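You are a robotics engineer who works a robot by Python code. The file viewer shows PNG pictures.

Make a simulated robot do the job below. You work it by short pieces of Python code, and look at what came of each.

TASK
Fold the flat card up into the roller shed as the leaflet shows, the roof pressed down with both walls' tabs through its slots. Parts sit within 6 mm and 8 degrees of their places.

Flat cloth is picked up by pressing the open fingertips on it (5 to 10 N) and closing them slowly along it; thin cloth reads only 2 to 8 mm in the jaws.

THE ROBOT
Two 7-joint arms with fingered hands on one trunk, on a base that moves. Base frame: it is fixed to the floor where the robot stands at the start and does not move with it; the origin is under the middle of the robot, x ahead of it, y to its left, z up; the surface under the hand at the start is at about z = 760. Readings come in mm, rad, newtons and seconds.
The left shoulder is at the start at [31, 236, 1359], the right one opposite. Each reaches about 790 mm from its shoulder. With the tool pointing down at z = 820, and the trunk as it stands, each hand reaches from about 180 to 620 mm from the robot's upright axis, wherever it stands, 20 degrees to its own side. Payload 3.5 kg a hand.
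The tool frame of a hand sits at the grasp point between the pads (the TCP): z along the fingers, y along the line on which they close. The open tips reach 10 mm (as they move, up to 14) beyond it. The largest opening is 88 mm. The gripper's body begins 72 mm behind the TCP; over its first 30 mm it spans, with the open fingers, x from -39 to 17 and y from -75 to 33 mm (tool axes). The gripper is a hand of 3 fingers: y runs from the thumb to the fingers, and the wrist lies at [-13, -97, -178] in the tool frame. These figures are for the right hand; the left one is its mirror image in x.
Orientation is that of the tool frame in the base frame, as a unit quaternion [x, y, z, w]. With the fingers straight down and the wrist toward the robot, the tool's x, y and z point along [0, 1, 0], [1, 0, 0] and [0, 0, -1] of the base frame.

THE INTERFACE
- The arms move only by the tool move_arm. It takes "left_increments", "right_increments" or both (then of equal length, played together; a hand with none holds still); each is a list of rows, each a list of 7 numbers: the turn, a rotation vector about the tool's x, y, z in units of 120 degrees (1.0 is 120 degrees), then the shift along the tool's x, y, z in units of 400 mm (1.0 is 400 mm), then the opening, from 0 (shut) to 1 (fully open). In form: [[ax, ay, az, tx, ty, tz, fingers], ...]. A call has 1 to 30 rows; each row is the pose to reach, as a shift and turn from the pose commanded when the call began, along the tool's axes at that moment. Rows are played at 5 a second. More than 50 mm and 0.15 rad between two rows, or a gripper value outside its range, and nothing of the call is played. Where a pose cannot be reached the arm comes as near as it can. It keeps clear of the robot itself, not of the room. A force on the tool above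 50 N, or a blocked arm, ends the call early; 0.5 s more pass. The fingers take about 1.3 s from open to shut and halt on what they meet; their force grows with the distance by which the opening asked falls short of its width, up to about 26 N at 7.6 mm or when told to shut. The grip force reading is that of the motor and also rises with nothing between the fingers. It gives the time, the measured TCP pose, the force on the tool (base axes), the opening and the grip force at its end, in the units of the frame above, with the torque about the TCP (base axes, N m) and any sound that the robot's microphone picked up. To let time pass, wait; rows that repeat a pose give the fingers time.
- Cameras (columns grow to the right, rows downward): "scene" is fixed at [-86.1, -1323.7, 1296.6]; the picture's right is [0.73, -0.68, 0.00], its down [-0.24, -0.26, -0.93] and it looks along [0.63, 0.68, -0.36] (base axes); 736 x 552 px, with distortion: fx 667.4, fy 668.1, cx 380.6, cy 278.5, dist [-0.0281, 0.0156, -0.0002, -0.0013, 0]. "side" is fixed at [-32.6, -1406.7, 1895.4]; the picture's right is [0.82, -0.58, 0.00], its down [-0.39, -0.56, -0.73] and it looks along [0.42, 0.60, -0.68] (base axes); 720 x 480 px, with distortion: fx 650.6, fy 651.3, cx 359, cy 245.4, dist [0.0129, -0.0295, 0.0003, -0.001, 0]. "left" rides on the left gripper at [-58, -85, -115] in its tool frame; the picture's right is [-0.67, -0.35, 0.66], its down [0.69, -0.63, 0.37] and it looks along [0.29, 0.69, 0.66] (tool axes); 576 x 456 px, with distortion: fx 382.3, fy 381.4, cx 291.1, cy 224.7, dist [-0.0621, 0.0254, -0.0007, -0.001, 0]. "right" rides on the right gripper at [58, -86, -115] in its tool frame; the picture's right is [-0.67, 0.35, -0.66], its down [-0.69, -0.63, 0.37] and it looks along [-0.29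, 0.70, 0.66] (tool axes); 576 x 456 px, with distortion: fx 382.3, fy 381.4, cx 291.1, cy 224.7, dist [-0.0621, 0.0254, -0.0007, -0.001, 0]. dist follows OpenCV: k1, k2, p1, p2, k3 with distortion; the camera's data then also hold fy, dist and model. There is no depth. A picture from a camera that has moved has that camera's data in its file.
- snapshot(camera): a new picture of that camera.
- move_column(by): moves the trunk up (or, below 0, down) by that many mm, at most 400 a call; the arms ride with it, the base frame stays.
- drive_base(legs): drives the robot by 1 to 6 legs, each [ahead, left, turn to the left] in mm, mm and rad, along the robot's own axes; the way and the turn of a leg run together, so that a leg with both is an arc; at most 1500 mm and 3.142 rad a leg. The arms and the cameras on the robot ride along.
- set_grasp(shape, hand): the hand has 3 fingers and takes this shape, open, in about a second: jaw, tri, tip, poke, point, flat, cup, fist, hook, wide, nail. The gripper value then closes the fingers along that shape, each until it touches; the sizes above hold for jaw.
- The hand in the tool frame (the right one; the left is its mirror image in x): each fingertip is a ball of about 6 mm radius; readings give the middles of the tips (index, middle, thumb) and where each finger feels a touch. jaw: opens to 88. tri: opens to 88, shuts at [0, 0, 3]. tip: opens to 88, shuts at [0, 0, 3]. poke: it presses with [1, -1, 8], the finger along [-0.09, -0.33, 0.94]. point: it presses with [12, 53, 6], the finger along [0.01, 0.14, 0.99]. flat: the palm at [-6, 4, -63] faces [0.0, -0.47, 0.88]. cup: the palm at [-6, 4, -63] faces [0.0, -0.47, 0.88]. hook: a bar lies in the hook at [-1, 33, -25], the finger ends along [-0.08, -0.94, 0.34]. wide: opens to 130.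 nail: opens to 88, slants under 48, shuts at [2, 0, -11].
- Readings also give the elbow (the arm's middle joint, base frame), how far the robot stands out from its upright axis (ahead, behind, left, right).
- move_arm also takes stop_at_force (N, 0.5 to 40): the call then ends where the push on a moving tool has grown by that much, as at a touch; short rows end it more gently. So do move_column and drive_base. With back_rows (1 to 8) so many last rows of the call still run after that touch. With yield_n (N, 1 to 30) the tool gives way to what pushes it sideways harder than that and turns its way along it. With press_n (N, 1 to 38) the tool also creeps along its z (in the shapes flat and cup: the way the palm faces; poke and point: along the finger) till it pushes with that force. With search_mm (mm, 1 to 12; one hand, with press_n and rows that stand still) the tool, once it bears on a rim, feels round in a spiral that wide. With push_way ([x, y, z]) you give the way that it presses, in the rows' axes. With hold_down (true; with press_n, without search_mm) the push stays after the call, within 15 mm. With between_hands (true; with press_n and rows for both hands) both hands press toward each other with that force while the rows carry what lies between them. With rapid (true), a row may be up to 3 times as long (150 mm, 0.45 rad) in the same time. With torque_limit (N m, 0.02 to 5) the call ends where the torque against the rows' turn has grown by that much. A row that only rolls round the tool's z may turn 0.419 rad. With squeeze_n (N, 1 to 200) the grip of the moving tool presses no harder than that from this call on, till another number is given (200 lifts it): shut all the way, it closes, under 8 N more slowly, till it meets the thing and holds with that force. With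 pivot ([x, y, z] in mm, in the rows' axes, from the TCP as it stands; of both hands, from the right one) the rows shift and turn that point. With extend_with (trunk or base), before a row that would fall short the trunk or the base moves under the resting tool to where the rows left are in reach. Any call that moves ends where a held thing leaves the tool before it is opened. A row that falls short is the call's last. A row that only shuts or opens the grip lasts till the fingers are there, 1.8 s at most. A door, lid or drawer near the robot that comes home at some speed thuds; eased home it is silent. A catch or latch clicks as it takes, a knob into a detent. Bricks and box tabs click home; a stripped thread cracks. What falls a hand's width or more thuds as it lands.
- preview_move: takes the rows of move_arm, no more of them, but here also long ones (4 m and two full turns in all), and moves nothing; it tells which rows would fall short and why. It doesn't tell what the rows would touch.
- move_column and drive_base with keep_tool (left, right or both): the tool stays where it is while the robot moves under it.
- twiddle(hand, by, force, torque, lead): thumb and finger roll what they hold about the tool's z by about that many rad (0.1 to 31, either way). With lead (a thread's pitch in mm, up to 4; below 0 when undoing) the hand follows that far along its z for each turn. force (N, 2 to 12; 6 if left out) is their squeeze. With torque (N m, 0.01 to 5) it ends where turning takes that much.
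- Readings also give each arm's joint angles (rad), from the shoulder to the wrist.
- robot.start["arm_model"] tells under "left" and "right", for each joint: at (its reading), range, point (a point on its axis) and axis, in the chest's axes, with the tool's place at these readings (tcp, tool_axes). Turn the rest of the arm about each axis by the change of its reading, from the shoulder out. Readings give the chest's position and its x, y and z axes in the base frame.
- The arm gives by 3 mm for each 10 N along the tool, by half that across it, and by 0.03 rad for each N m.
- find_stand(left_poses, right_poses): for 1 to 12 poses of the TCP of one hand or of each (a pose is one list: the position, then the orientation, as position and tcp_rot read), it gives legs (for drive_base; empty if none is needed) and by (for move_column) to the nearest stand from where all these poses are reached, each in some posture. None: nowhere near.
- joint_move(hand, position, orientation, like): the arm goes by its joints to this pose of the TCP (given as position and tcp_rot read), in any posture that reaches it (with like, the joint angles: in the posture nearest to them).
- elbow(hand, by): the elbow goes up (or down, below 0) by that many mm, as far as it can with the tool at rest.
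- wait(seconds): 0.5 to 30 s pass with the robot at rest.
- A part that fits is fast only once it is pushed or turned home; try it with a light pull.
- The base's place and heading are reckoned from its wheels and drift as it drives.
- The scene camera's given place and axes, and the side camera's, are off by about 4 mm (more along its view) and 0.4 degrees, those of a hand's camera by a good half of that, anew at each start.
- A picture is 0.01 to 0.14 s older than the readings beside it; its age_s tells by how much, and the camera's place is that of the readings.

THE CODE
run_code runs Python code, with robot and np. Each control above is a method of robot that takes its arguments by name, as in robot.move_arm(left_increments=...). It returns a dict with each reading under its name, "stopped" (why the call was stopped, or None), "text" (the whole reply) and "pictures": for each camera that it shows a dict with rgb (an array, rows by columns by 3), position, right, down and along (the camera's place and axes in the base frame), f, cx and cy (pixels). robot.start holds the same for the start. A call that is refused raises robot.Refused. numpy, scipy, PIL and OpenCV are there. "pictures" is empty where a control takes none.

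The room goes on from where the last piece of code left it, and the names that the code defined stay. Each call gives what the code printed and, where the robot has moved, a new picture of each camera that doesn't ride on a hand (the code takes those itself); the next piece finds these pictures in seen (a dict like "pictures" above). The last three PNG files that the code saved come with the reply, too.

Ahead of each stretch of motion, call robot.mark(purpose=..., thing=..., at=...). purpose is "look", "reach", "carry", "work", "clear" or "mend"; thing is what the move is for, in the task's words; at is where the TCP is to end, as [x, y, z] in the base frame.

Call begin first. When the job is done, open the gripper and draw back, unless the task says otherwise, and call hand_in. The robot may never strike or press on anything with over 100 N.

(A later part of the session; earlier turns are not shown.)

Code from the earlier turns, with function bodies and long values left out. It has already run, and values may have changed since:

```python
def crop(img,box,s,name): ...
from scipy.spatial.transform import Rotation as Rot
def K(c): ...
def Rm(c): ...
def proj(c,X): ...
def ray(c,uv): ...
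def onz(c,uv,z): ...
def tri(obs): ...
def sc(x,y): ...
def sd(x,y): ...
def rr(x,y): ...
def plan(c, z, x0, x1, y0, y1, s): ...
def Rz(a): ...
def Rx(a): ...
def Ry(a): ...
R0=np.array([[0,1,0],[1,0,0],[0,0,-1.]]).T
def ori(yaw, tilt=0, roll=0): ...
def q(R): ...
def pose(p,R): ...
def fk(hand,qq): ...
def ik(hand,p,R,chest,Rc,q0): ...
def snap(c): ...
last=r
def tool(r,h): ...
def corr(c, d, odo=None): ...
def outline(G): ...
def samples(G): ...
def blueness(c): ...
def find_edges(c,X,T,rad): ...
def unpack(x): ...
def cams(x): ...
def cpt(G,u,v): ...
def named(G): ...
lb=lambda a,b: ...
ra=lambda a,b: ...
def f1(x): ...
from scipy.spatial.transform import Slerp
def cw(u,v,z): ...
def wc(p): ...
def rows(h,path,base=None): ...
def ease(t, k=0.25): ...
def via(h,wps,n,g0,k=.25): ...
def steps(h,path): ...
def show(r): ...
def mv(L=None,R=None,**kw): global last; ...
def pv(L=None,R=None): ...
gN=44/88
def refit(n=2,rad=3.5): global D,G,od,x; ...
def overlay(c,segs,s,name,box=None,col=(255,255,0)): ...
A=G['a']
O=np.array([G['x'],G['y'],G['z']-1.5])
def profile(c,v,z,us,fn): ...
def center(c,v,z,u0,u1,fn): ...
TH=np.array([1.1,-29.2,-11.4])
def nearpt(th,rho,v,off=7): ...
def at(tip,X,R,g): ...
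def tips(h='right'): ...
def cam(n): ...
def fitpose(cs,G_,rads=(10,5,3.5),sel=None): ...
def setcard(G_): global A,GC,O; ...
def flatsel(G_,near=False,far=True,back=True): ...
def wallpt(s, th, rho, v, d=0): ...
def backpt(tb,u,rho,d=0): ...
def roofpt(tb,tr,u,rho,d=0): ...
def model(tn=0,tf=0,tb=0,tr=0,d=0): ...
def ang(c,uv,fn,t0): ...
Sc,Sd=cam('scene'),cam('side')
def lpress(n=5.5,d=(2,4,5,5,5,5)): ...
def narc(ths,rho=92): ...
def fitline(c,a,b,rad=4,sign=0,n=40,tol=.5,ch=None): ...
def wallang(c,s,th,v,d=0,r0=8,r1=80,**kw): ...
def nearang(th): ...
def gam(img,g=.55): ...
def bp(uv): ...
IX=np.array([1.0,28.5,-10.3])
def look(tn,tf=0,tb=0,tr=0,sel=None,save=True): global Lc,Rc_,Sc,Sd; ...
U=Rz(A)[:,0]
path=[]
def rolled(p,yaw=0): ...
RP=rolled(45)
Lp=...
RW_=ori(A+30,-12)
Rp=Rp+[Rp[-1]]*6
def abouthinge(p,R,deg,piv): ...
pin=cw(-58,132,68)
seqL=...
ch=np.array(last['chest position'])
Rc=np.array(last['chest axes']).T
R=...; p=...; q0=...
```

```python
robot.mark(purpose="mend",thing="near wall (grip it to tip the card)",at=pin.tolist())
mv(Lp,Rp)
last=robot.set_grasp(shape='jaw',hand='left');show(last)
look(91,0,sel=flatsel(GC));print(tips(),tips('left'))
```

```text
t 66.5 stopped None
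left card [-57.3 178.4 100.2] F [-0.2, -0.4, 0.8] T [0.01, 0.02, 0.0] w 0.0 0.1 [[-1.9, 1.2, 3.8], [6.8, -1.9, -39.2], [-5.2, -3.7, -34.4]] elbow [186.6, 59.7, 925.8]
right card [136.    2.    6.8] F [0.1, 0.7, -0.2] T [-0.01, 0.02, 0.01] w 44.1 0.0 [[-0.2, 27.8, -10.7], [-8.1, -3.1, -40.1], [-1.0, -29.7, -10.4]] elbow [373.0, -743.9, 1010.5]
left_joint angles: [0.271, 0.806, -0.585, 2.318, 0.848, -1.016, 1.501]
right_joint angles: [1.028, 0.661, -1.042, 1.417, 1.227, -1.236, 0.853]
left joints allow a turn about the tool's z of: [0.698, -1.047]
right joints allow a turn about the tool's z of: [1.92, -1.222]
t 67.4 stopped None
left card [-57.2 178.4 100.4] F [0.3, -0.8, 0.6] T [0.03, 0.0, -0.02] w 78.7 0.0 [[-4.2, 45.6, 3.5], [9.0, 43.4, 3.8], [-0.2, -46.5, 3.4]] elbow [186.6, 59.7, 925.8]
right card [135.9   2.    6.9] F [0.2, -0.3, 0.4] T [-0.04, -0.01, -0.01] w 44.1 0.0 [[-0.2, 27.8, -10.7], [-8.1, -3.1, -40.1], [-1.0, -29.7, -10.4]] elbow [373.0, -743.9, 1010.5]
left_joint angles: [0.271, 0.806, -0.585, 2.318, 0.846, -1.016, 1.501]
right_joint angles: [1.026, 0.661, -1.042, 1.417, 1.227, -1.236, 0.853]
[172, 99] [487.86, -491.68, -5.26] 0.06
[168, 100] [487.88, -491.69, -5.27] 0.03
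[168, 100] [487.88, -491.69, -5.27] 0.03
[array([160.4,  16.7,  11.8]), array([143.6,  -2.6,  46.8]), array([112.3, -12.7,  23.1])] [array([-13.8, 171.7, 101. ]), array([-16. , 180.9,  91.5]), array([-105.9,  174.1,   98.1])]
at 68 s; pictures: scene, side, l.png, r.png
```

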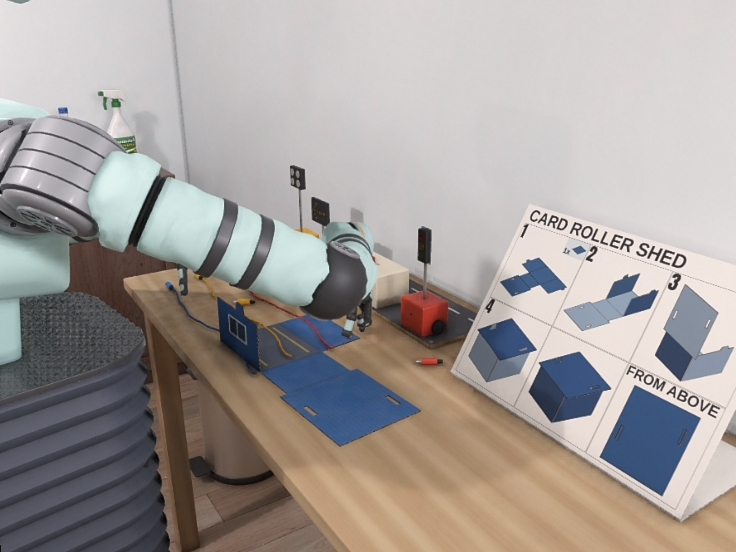

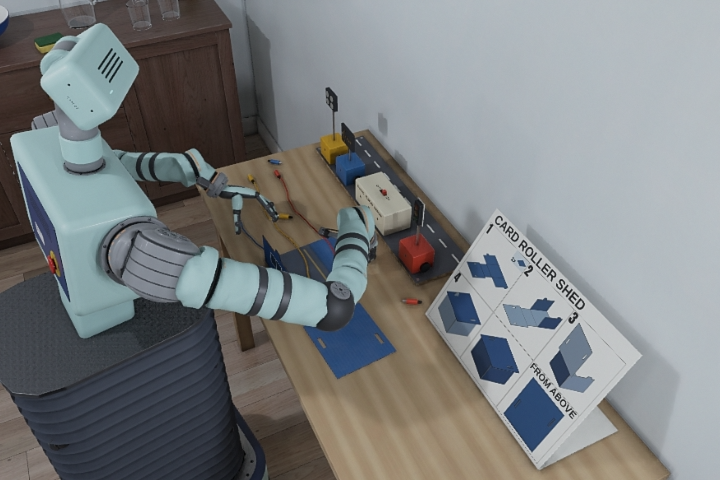

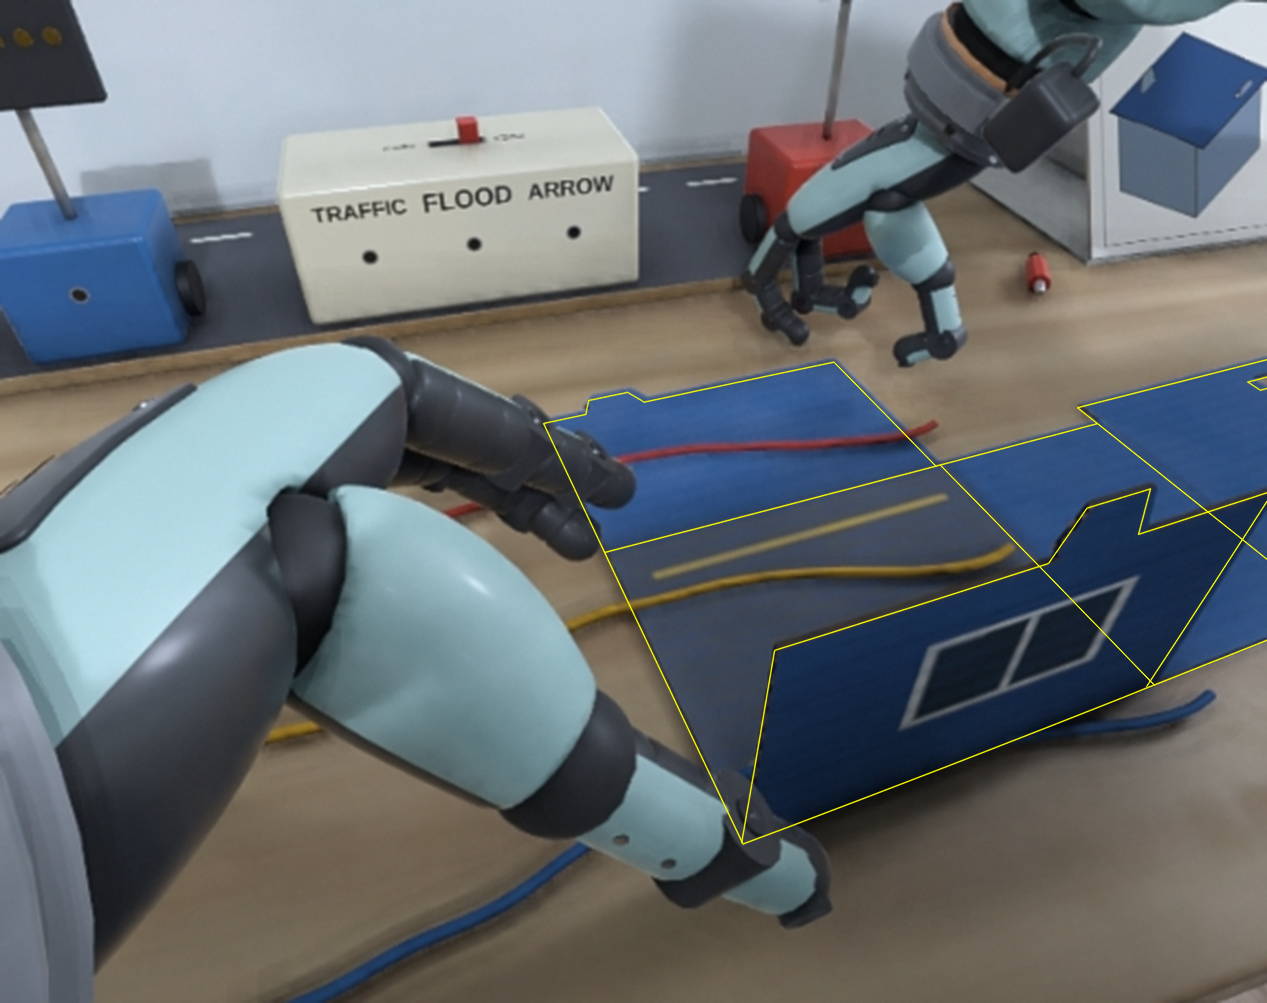

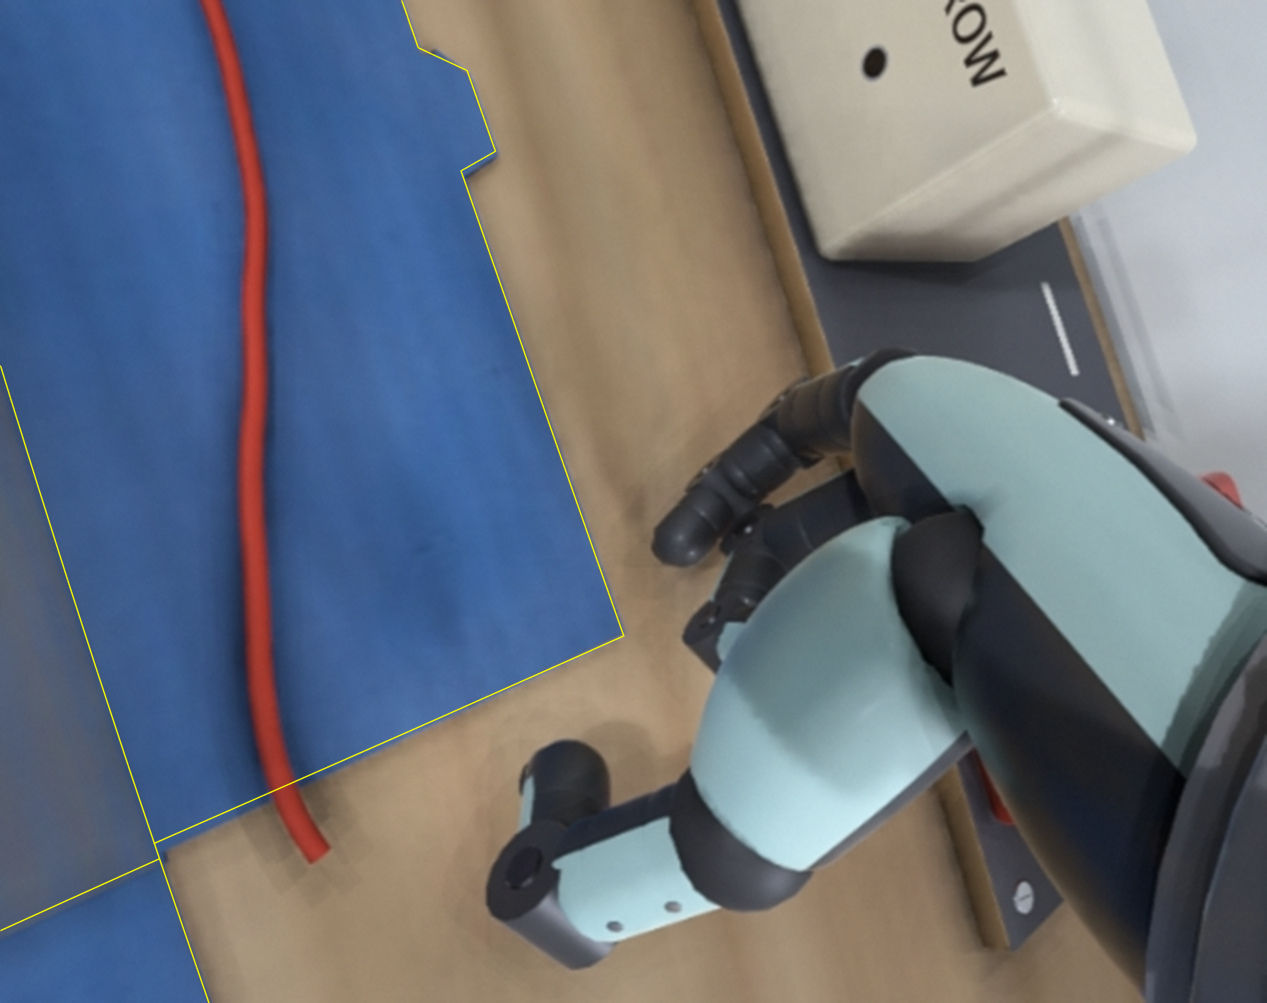

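```python
RP=rolled(45);pin=cw(-58.3,132,68)
Lp=via('left',[(cw(-58.3,150,83),RP,.4),(pin,RP,.2)],7,.9)+[(pin,RP,0)]
robot.mark(purpose="reach",thing="near wall (grip it to tip the card)",at=pin.tolist())
mv(L=Lp,squeeze_n=14)
print(tips('left'))
p,R=tool(last,'left');piv=cw(-61,0,0)
Lp=[(*abouthinge(p,R,d,piv),0) for d in(1,3,6,9,12,14,15)]
robot.mark(purpose="work",thing="card (tip it to raise the far wall)",at=Lp[-1][0].tolist())
mv(L=Lp)
look(91,0);print(tips(),tips('left'))
```

```text
t 70.7 stopped None
left card [-59.6 129.1  68.6] F [0.1, 0.3, -0.4] T [-0.04, 0.0, -0.01] w 0.0 13.6 [[-3.5, -0.3, 1.9], [8.2, 1.7, 2.5], [0.2, -9.0, 2.8]] elbow [186.0, 13.6, 894.1]
right card [135.    1.8   6.7] F [-0.2, 0.3, 1.9] T [0.0, -0.03, 0.02] w 44.1 0.1 [[-0.2, 27.8, -10.7], [-8.1, -3.1, -40.1], [-1.0, -29.7, -10.4]] elbow [373.0, -743.9, 1010.5]
left_touch: [[-3.0, -4.1, 1.8], [9.6, -2.8, 1.7], [0.0, -5.2, 2.9]]
left_joint angles: [0.271, 0.627, -0.684, 2.218, 0.693, -1.031, 1.496]
right_joint angles: [1.026, 0.661, -1.042, 1.417, 1.227, -1.236, 0.853]
left joints allow a turn about the tool's z of: [5.411, -1.222]
[array([-59.9, 125.2,  69.8]), array([-58. , 133.1,  61. ]), array([-68.6, 127.2,  66.6])]
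t 72.6 stopped None
left card [-76.7 131.9  67.9] F [-0.4, -0.1, 0.2] T [0.0, -0.01, 0.03] w 0.0 14.1 [[-2.9, -0.8, 2.4], [9.0, 1.3, 2.6], [0.2, -9.0, 2.8]] elbow [127.9, 11.2, 885.0]
right card [134.9   1.8   6.9] F [-0.2, 0.1, -0.3] T [-0.01, 0.01, -0.01] w 44.1 0.1 [[-0.2, 27.8, -10.7], [-8.1, -3.1, -40.1], [-1.0, -29.7, -10.4]] elbow [373.0, -743.9, 1010.5]
left_touch: [[-3.3, -4.6, 2.1], [8.3, -3.2, 3.0], [0.0, -6.0, 1.7]]
left_joint angles: [0.084, 0.602, -0.691, 2.248, 0.344, -0.723, 1.3]
right_joint angles: [1.028, 0.661, -1.042, 1.415, 1.229, -1.236, 0.852]
left joints allow a turn about the tool's z of: [4.887, -1.047]
[array([160.3,  16.6,  11.8]), array([143.5,  -2.7,  46.8]), array([112.2, -12.9,  23.1])] [array([-77.6, 128.2,  68.1]), array([-73.4, 136.4,  60.3]), array([-84.9, 130.1,  63.6])]
at 73 s; pictures: scene, side, l.png, r.png
```

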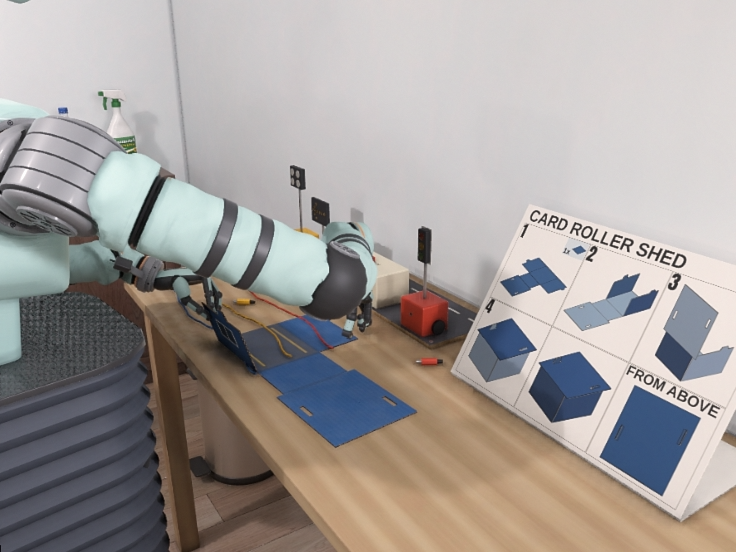

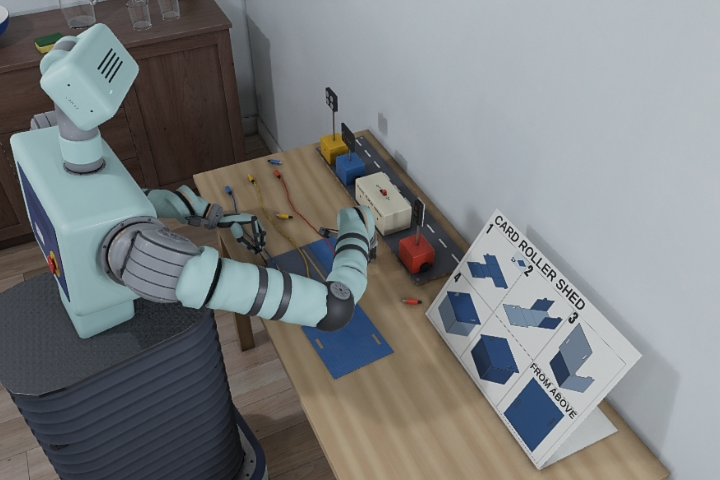

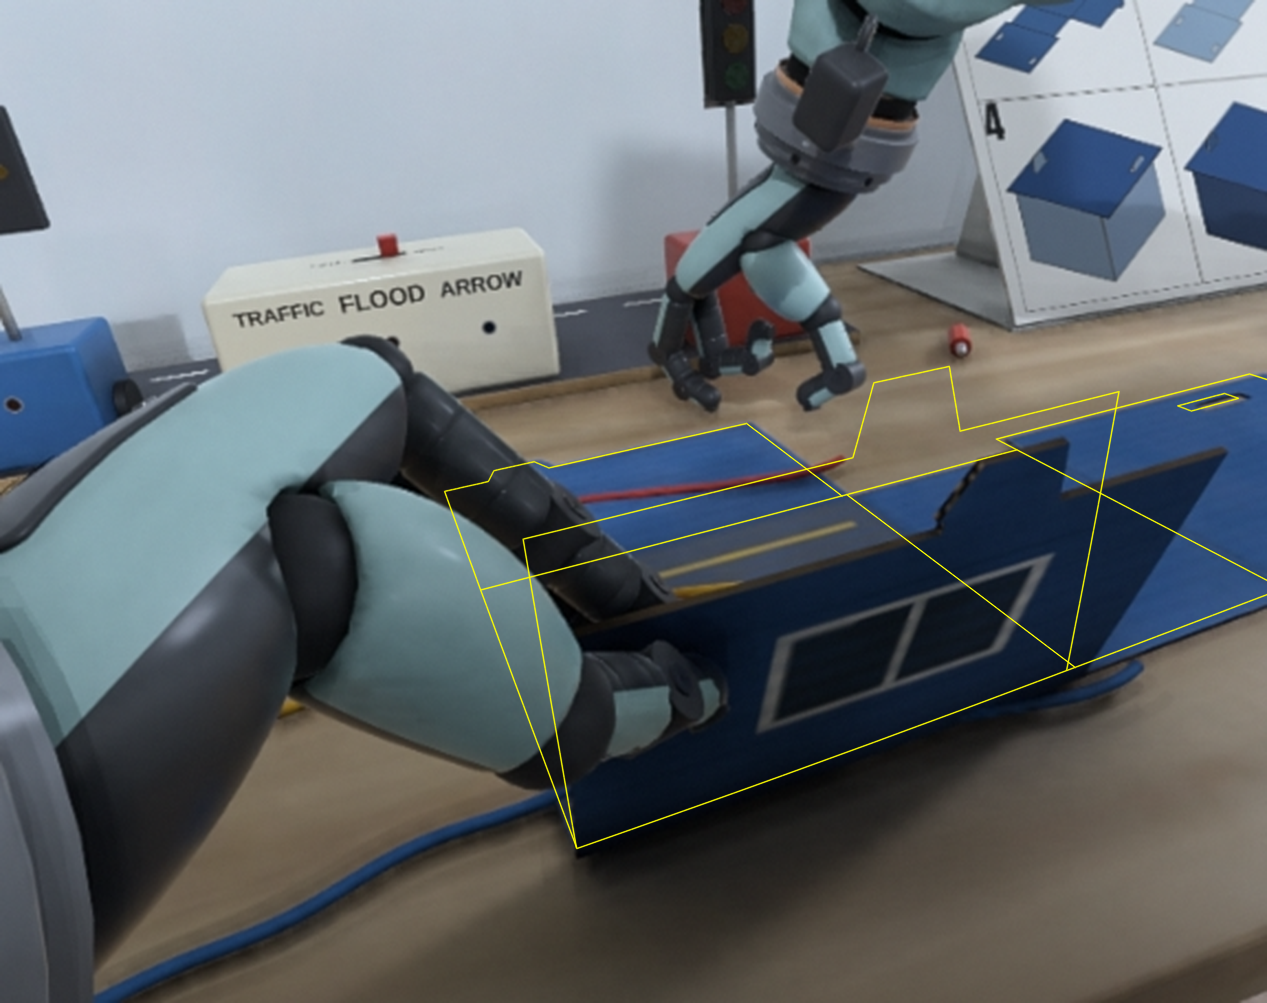

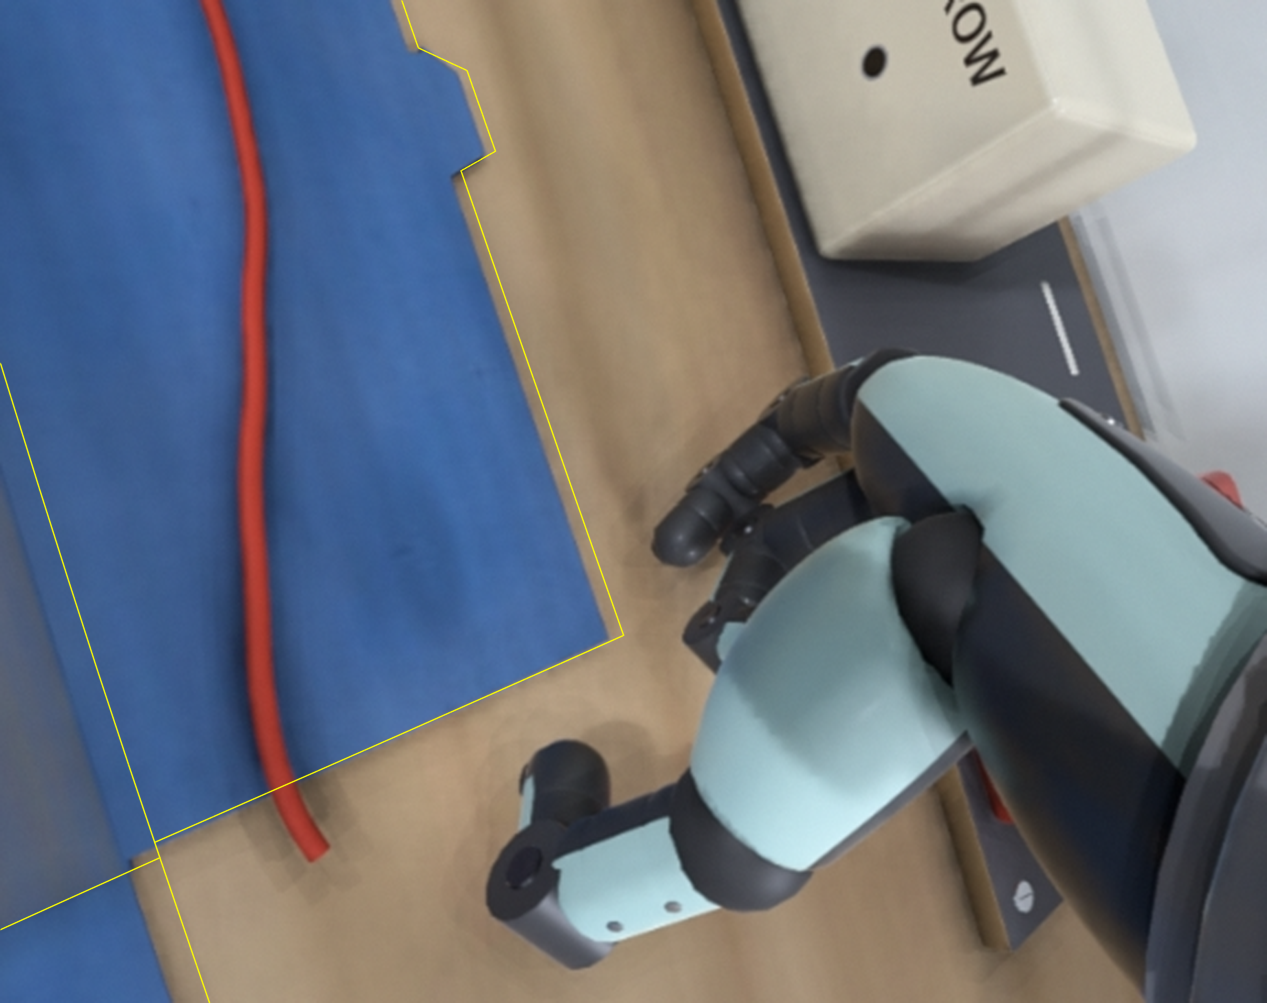

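```python
look(76,0,sel=flatsel(GC),save=False)
p,R=tool(last,'left');piv=cw(-61,0,0)
Lp=[(*abouthinge(p,R,d,piv),0) for d in(1.5,4,7,10,12,13,13,13)]
pv(L=Lp)
robot.mark(purpose="work",thing="card (tip it to raise the far wall)",at=Lp[-1][0].tolist())
mv(L=Lp)
look(63,0);print(tips(),tips('left'))
```

```text
[169, 102] [484.04, -490.0, -5.78] 0.06
[171, 101] [484.06, -489.96, -5.78] 0.02
[170, 101] [484.07, -489.95, -5.78] 0.02
[3.62, 0.052]
every row is in reach
left fingertips at the last pose, as now bent (base frame): [[407.0, -356.0, 822.0], [414.0, -349.0, 815.0], [401.0, -354.0, 816.0]]
t 74.4 stopped None
left card [-89.7 128.9  62.6] F [0.5, 0.0, 0.3] T [-0.02, 0.03, 0.06] w 0.0 14.4 [[-2.9, -0.8, 2.4], [9.0, 1.3, 2.6], [0.2, -9.0, 2.8]] elbow [75.0, 2.7, 882.3]
right card [138.9   1.7   6.8] F [-0.6, -0.7, 0.8] T [-0.01, 0.03, -0.01] w 44.1 0.0 [[-0.2, 27.8, -10.7], [-8.1, -3.1, -40.1], [-1.0, -29.7, -10.4]] elbow [370.1, -743.3, 1011.5]
left_mean force: [0.08, -0.11, 0.87]
left_touch: [[-2.8, -4.4, 2.1], [9.1, -2.8, 3.0], [-0.2, -5.0, 2.9]]
left_joint angles: [-0.077, 0.552, -0.681, 2.201, 0.042, -0.38, 1.133]
right_mean force: [0.49, 0.05, -0.13]
right_joint angles: [1.028, 0.661, -1.042, 1.414, 1.229, -1.236, 0.852]
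left joints allow a turn about the tool's z of: [4.363, -0.873]
[array([164.1,  16.7,  11.7]), array([147.5,  -2.8,  46.7]), array([116.3, -13.2,  23. ])] [array([-90.6, 125.1,  62.6]), array([-84.8, 133.4,  55.9]), array([-96.7, 126.9,  56.6])]
at 74 s; pictures: scene, side, l.png, r.png
```

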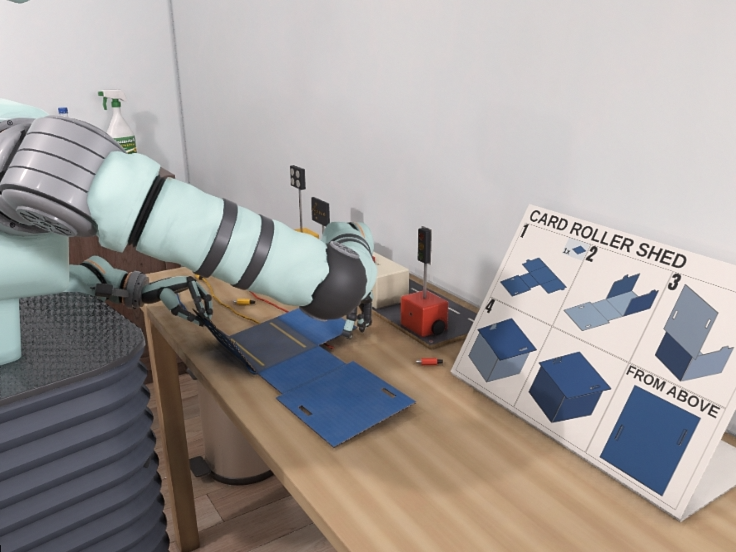

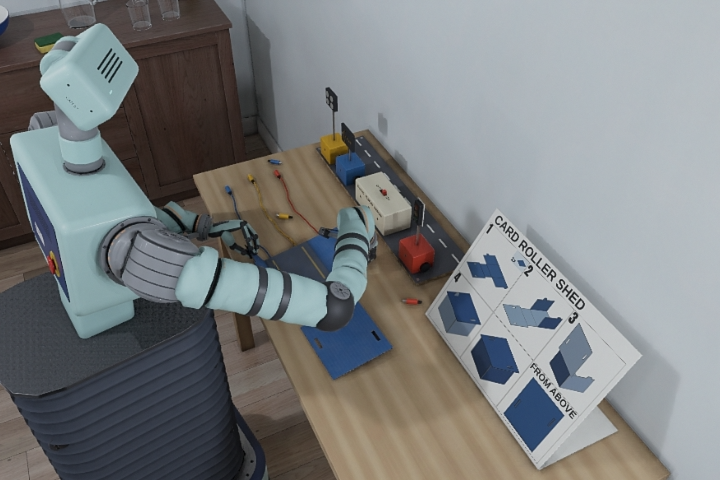

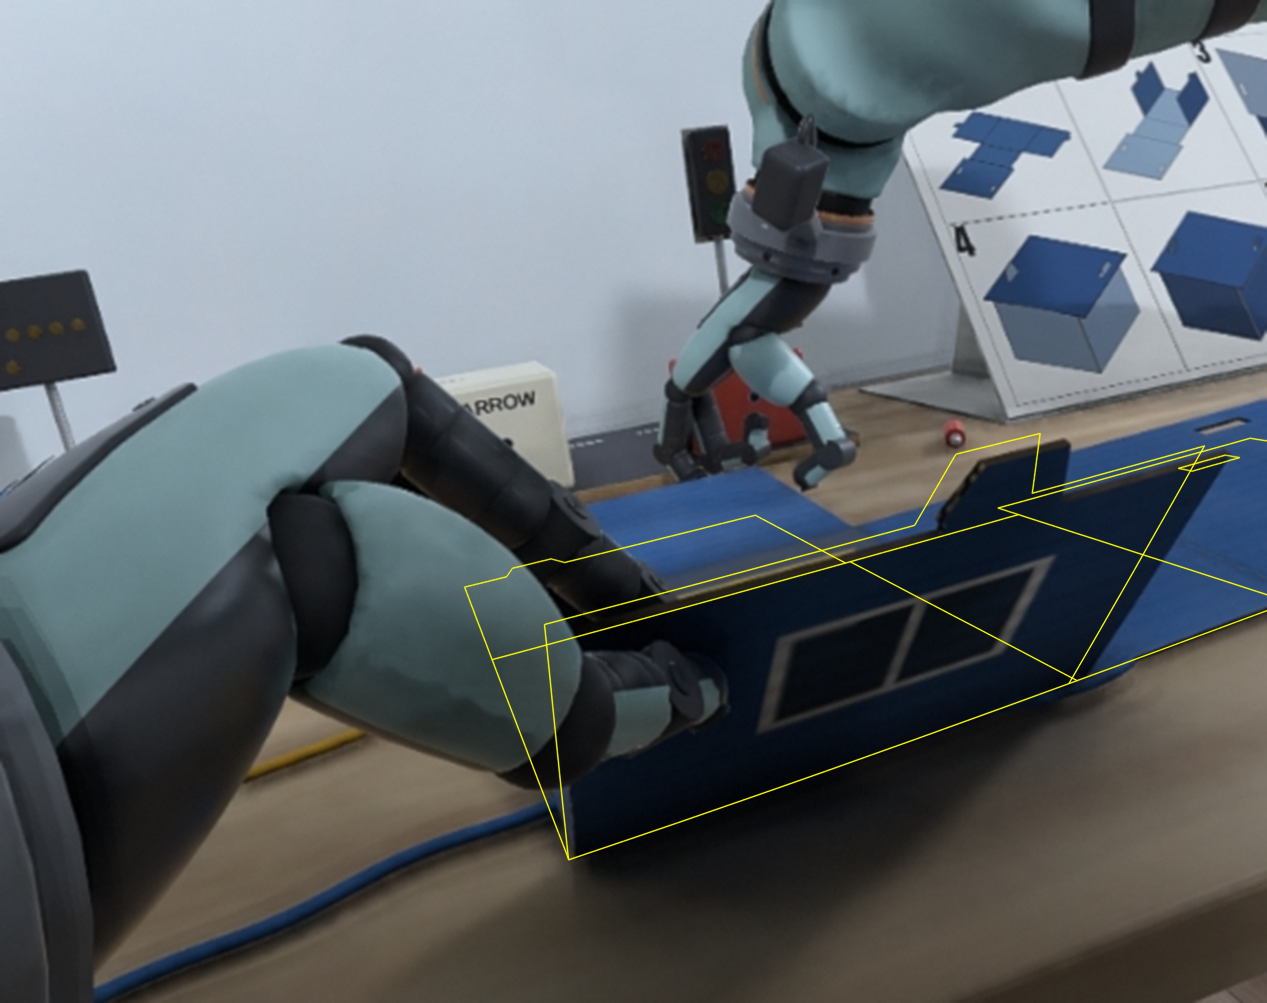

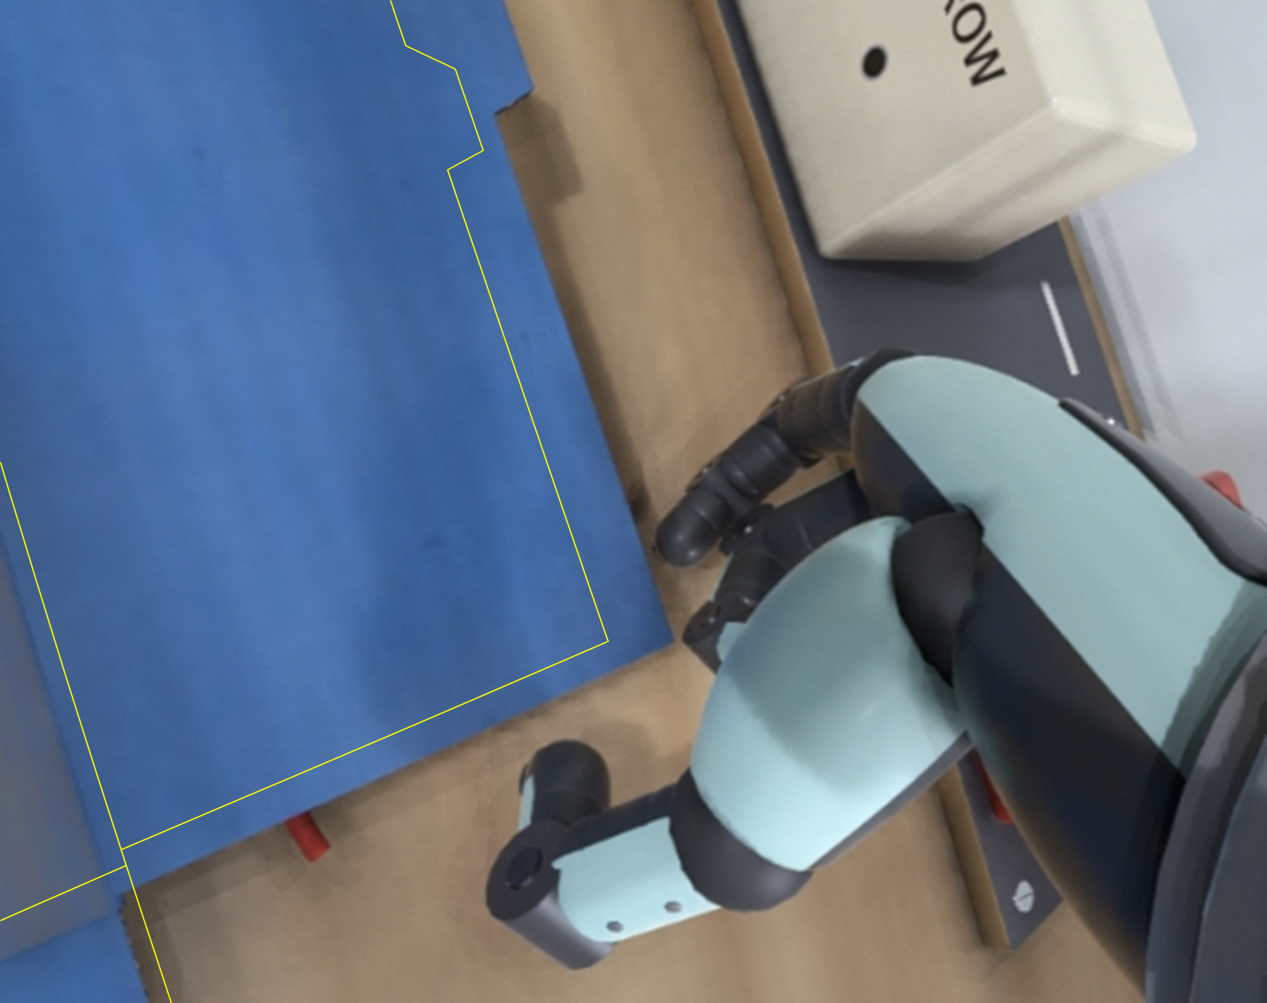

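```python
X,e=tri([(Rc_,np.array((674,642))/2.2-.5),(Lc,np.array((755,465))/2.2-.5)]);print(wc(X),e)
d=ray(Rc_,np.array((496,114))/2.2-.5)[0];print([wc(onz(Rc_,np.array((496,114))/2.2-.5,O[2]+z)[0]) for z in(20,24,28)])
print([wc(onz(Rc_,np.array((674,642))/2.2-.5,O[2]+z)[0]) for z in(20,24,28)])
print([wc(onz(Rc_,np.array((119,896))/2.2-.5,O[2]+z)[0]) for z in(12,15,18)])
```

```text
[139.9   1.4  28.6] [array([ 0.1, -0.6]), array([0.2, 0. ])]
[array([147.2, 102.6,  20. ]), array([144.2,  99.8,  24. ]), array([141.1,  97.1,  28. ])]
[array([146.3,  -0.2,  20. ]), array([143.2,   0.5,  24. ]), array([140.2,   1.2,  28. ])]
[array([58. , -1.6, 12. ]), array([58. , -1.1, 15. ]), array([57.9, -0.6, 18. ])]
at 74 s; pictures: none, as the robot has not moved
```

```python
IX=np.array([-0.2,27.8,-10.7]);gM=55/88
RW_=ori(A+30,-19)
Rp=via('right',[at(IX,cw(163,26,24),ori(A+30,-16),(gN+gM)/2),at(IX,cw(155,58,27),RW_,gM)],7,gN)
for p,R,g in Rp:print(wc(p+R@TH),wc(p+R@IX))
robot.mark(purpose="reach",thing="far wall's edge",at=Rp[-1][0].tolist())
mv(R=Rp)
look(63,0);print(tips(),tips('left'))
crop(gam(Lc['rgb'],.7),(220,140,380,270),7,'a.png')
```

```text
[115.9 -10.4  26.5] [164.1  17.1  13.8]
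[115.7  -7.   33.7] [163.9  19.9  19.4]
[115.2  -1.2  39.8] [163.1  25.1  23.7]
[113.9   6.3  42.7] [161.6  32.3  25.5]
[111.5  17.1  44.9] [159.   43.   26.8]
[108.9  28.2  46. ] [156.1  53.9  27.1]
[107.9  32.3  46.2] [155.  58.  27.]
t 76.3 stopped None
left card [-89.4 129.2  62.2] F [0.5, 0.4, -0.7] T [-0.04, -0.02, 0.01] w 0.0 14.6 [[-7.3, -1.6, 1.9], [9.9, 2.1, 3.0], [0.2, -9.0, 2.8]] elbow [75.0, 2.7, 882.3]
right card [129.   42.4  24.2] F [-0.3, -0.7, 0.0] T [0.02, 0.0, -0.01] w 54.6 0.0 [[-0.1, 33.2, -6.8], [-8.1, -3.1, -40.1], [0.9, -34.3, -8.2]] elbow [398.3, -696.6, 1025.2]
left_touch: [[-6.1, -5.0, 1.7], [10.3, -2.1, 3.3], [-1.8, -6.0, 1.6]]
left_joint angles: [-0.077, 0.552, -0.681, 2.201, 0.042, -0.38, 1.131]
right_joint angles: [1.148, 0.538, -1.077, 1.309, 1.379, -1.436, 0.962]
right joints allow a turn about the tool's z of: [1.571, -1.047]
[array([158.2,  59. ,  19.8]), array([141.8,  40.4,  63.2]), array([102.7,  28.4,  43.1])] [array([-92.6, 122.7,  64.9]), array([-83.4, 134.1,  55.1]), array([-96.4, 127.2,  56.2])]
at 76 s; pictures: scene, side, l.png, r.png, a.png
```

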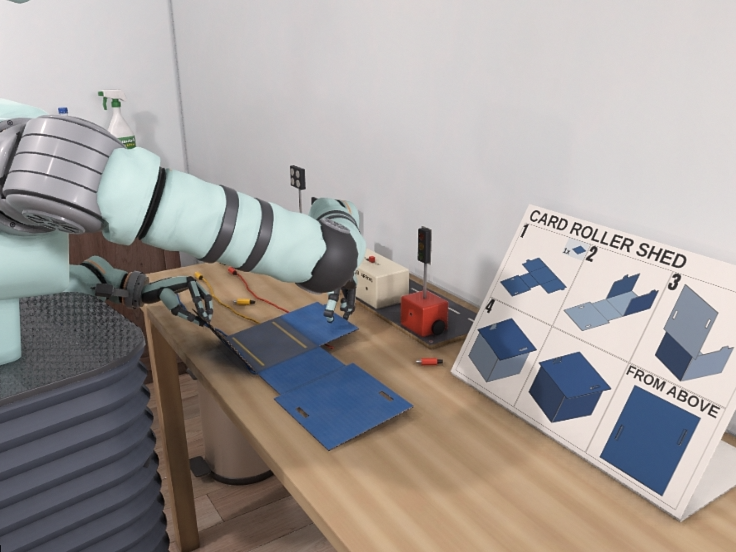

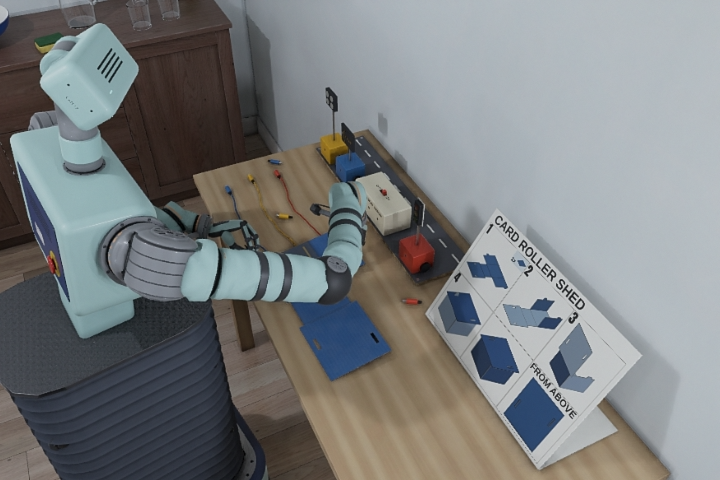

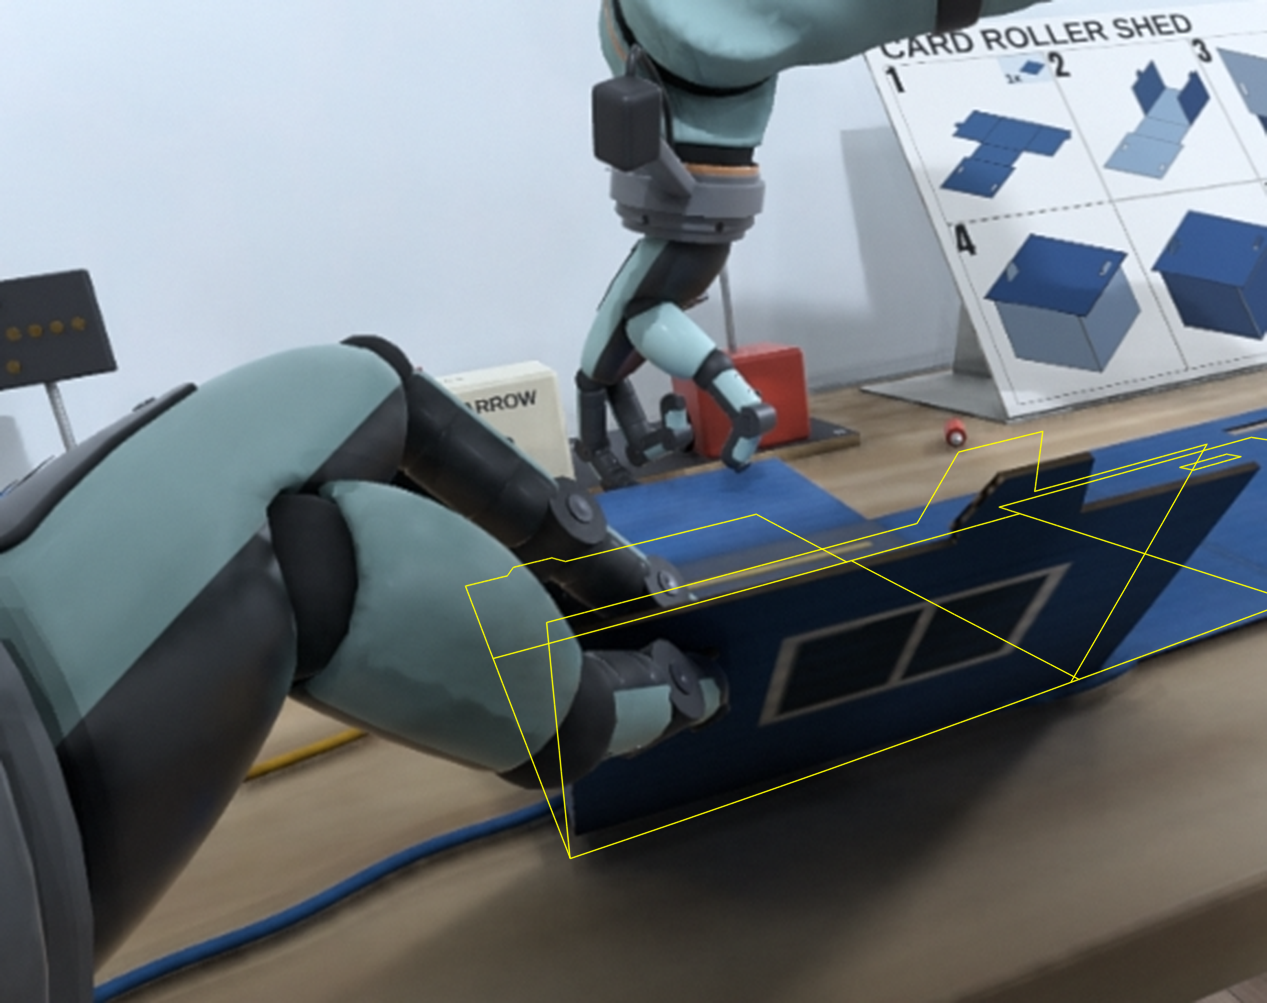

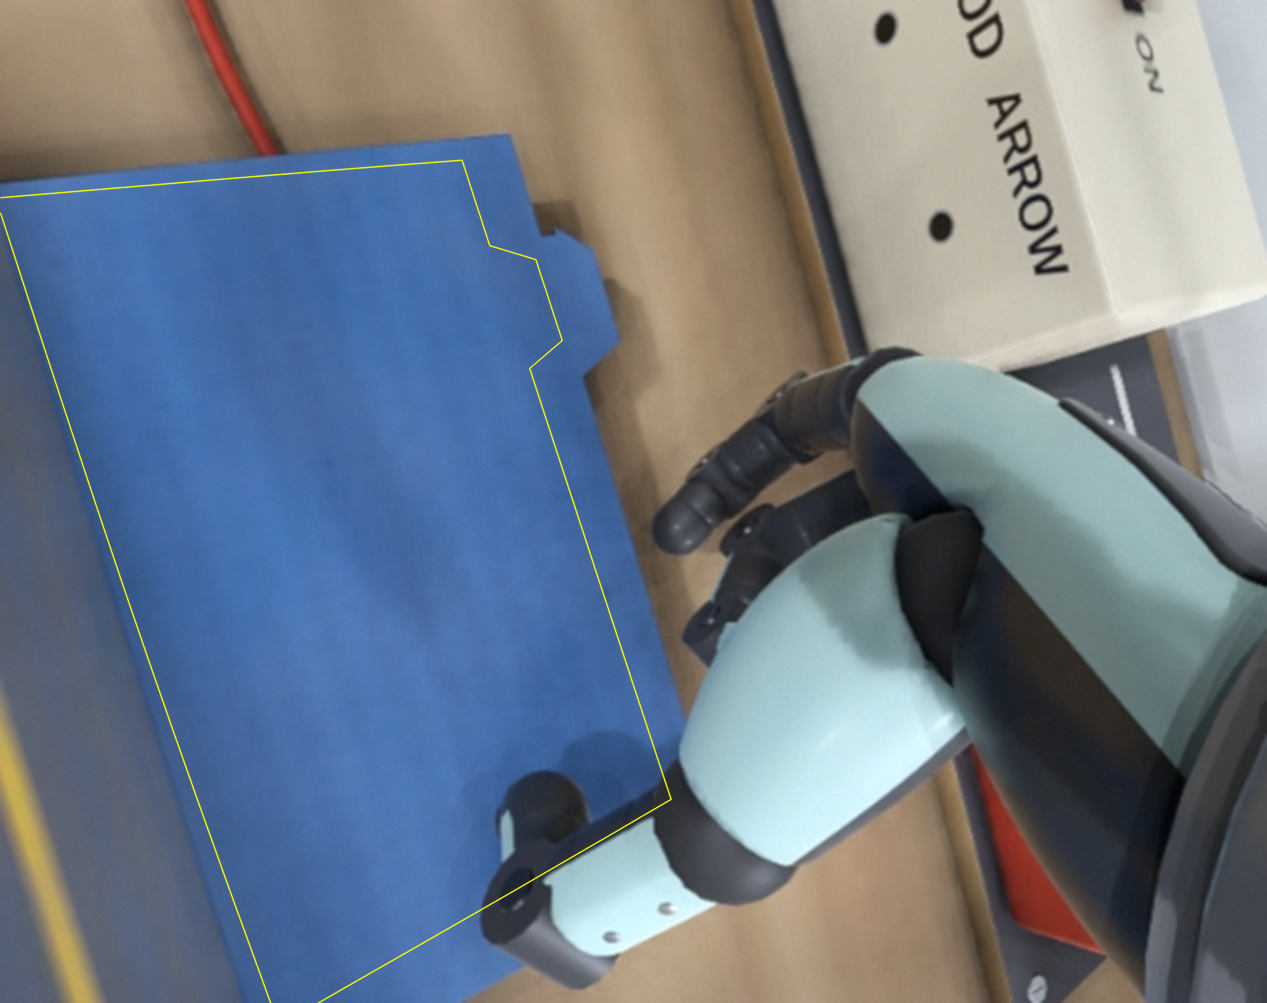

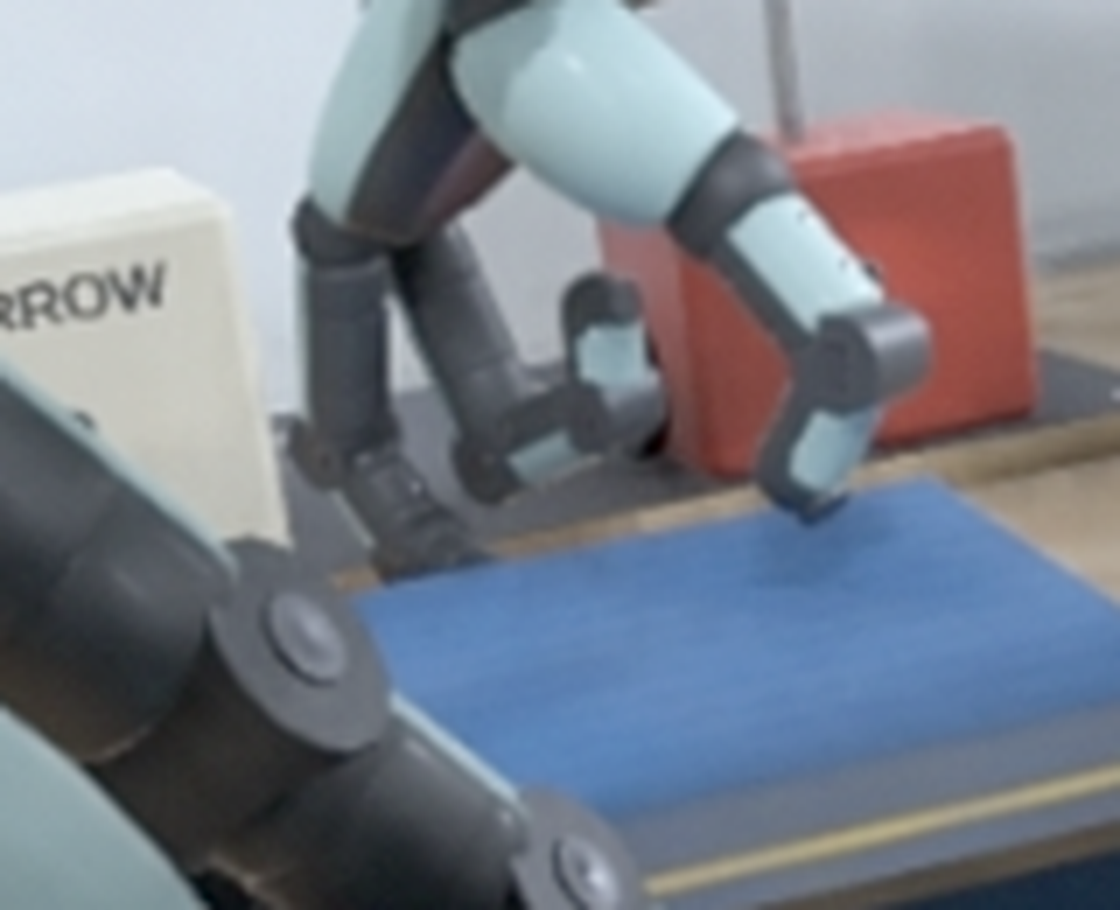

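```python
for z in(26,29,32):print(z,wc(onz(Rc_,np.array((585,377))/2.2-.5,O[2]+z)[0]),wc(onz(Rc_,np.array((511,134))/2.2-.5,O[2]+z)[0]),wc(onz(Lc,np.array((220+935/7,140+478/7))-.5,O[2]+z)[0]))
crop(Sc['rgb'],(300,290,380,350),12,'a.png')
```

```text
26 [143.1  93.7  26. ] [144.2 142.6  26. ] [150.9 -15.7  26. ]
29 [141.3  93.3  29. ] [142.4 141.1  29. ] [140.1 -10.5  29. ]
32 [139.5  92.8  32. ] [140.6 139.6  32. ] [129.4  -5.3  32. ]
at 76 s; pictures: a.png
```

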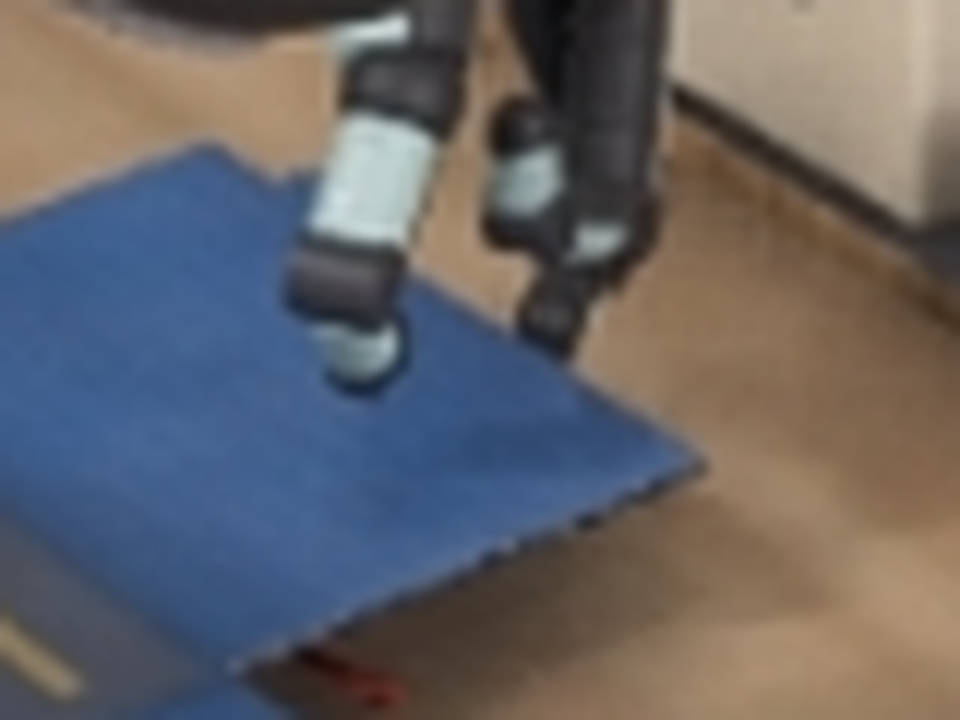

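```python
IX=np.array([-0.1,33.2,-6.8]);TH=np.array([0.9,-34.3,-8.2])
Rp=[at(IX,cw(u,59,z),RW_,gM) for u,z in((153,19),(145,18.5),(138,18.5),(134,19),(132.5,21))]
robot.mark(purpose="reach",thing="far wall's edge",at=Rp[-1][0].tolist())
mv(R=Rp)
p,R=tool(last,'left');piv=cw(-61,0,0)
Lp=[(*abouthinge(p,R,-d,piv),0) for d in(1.5,4.5,9,13.5,18,21.5,23.5,24)]
robot.mark(purpose="work",thing="card (lay it back, far wall on the finger)",at=Lp[-1][0].tolist())
mv(L=Lp)
look(87,20);print(tips(),tips('left'))
```

```text
t 77.6 stopped None
left card [-89.8 129.1  62.9] F [-0.4, 0.0, 3.0] T [-0.06, -0.01, 0.02] w 0.0 14.2 [[-3.1, 1.0, 3.5], [9.2, 3.3, 2.5], [0.6, -6.5, 1.8]] elbow [75.0, 2.7, 882.3]
right card [102.3  43.3  26.4] F [-0.4, -0.4, 0.1] T [-0.03, 0.0, -0.01] w 54.6 0.2 [[-0.1, 33.2, -6.8], [-8.1, -3.1, -40.1], [0.9, -34.3, -8.2]] elbow [392.9, -711.0, 1022.2]
left_touch: [[-1.6, -2.2, 2.9], [9.6, -1.4, 2.4], [0.3, -4.2, 2.3]]
left_joint angles: [-0.075, 0.552, -0.681, 2.201, 0.042, -0.38, 1.133]
right_joint angles: [1.117, 0.579, -1.091, 1.442, 1.367, -1.471, 1.054]
right joints allow a turn about the tool's z of: [1.745, -1.396]
t 79.5 stopped None
left card [-60.9 128.3  68.7] F [-0.1, -0.4, 0.0] T [0.0, 0.0, -0.02] w 0.0 13.9 [[-3.1, 1.0, 3.5], [9.2, 3.3, 2.5], [0.4, -7.9, 1.8]] elbow [167.3, 11.5, 890.4]
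right card [102.7  43.3  26.4] F [0.4, -0.1, 0.7] T [0.0, 0.02, -0.02] w 54.6 0.2 [[-0.1, 33.2, -6.8], [-8.1, -3.1, -40.1], [0.9, -34.3, -8.2]] elbow [392.9, -711.0, 1022.2]
left_touch: [[-1.9, -1.2, 3.1], [8.8, -1.2, 2.6], [0.6, -3.8, 2.3]]
left_joint angles: [0.209, 0.614, -0.675, 2.232, 0.611, -0.951, 1.422]
right_joint angles: [1.117, 0.579, -1.091, 1.445, 1.368, -1.471, 1.056]
left joints allow a turn about the tool's z of: [5.236, -1.222]
[array([131.8,  60.1,  22. ]), array([115.6,  41.4,  65.3]), array([76.5, 29.2, 45.4])] [array([-59.8, 123.6,  68.5]), array([-57.1, 133. ,  60.7]), array([-68.7, 127.2,  66.7])]
at 79 s; pictures: scene, side, l.png, r.png
```

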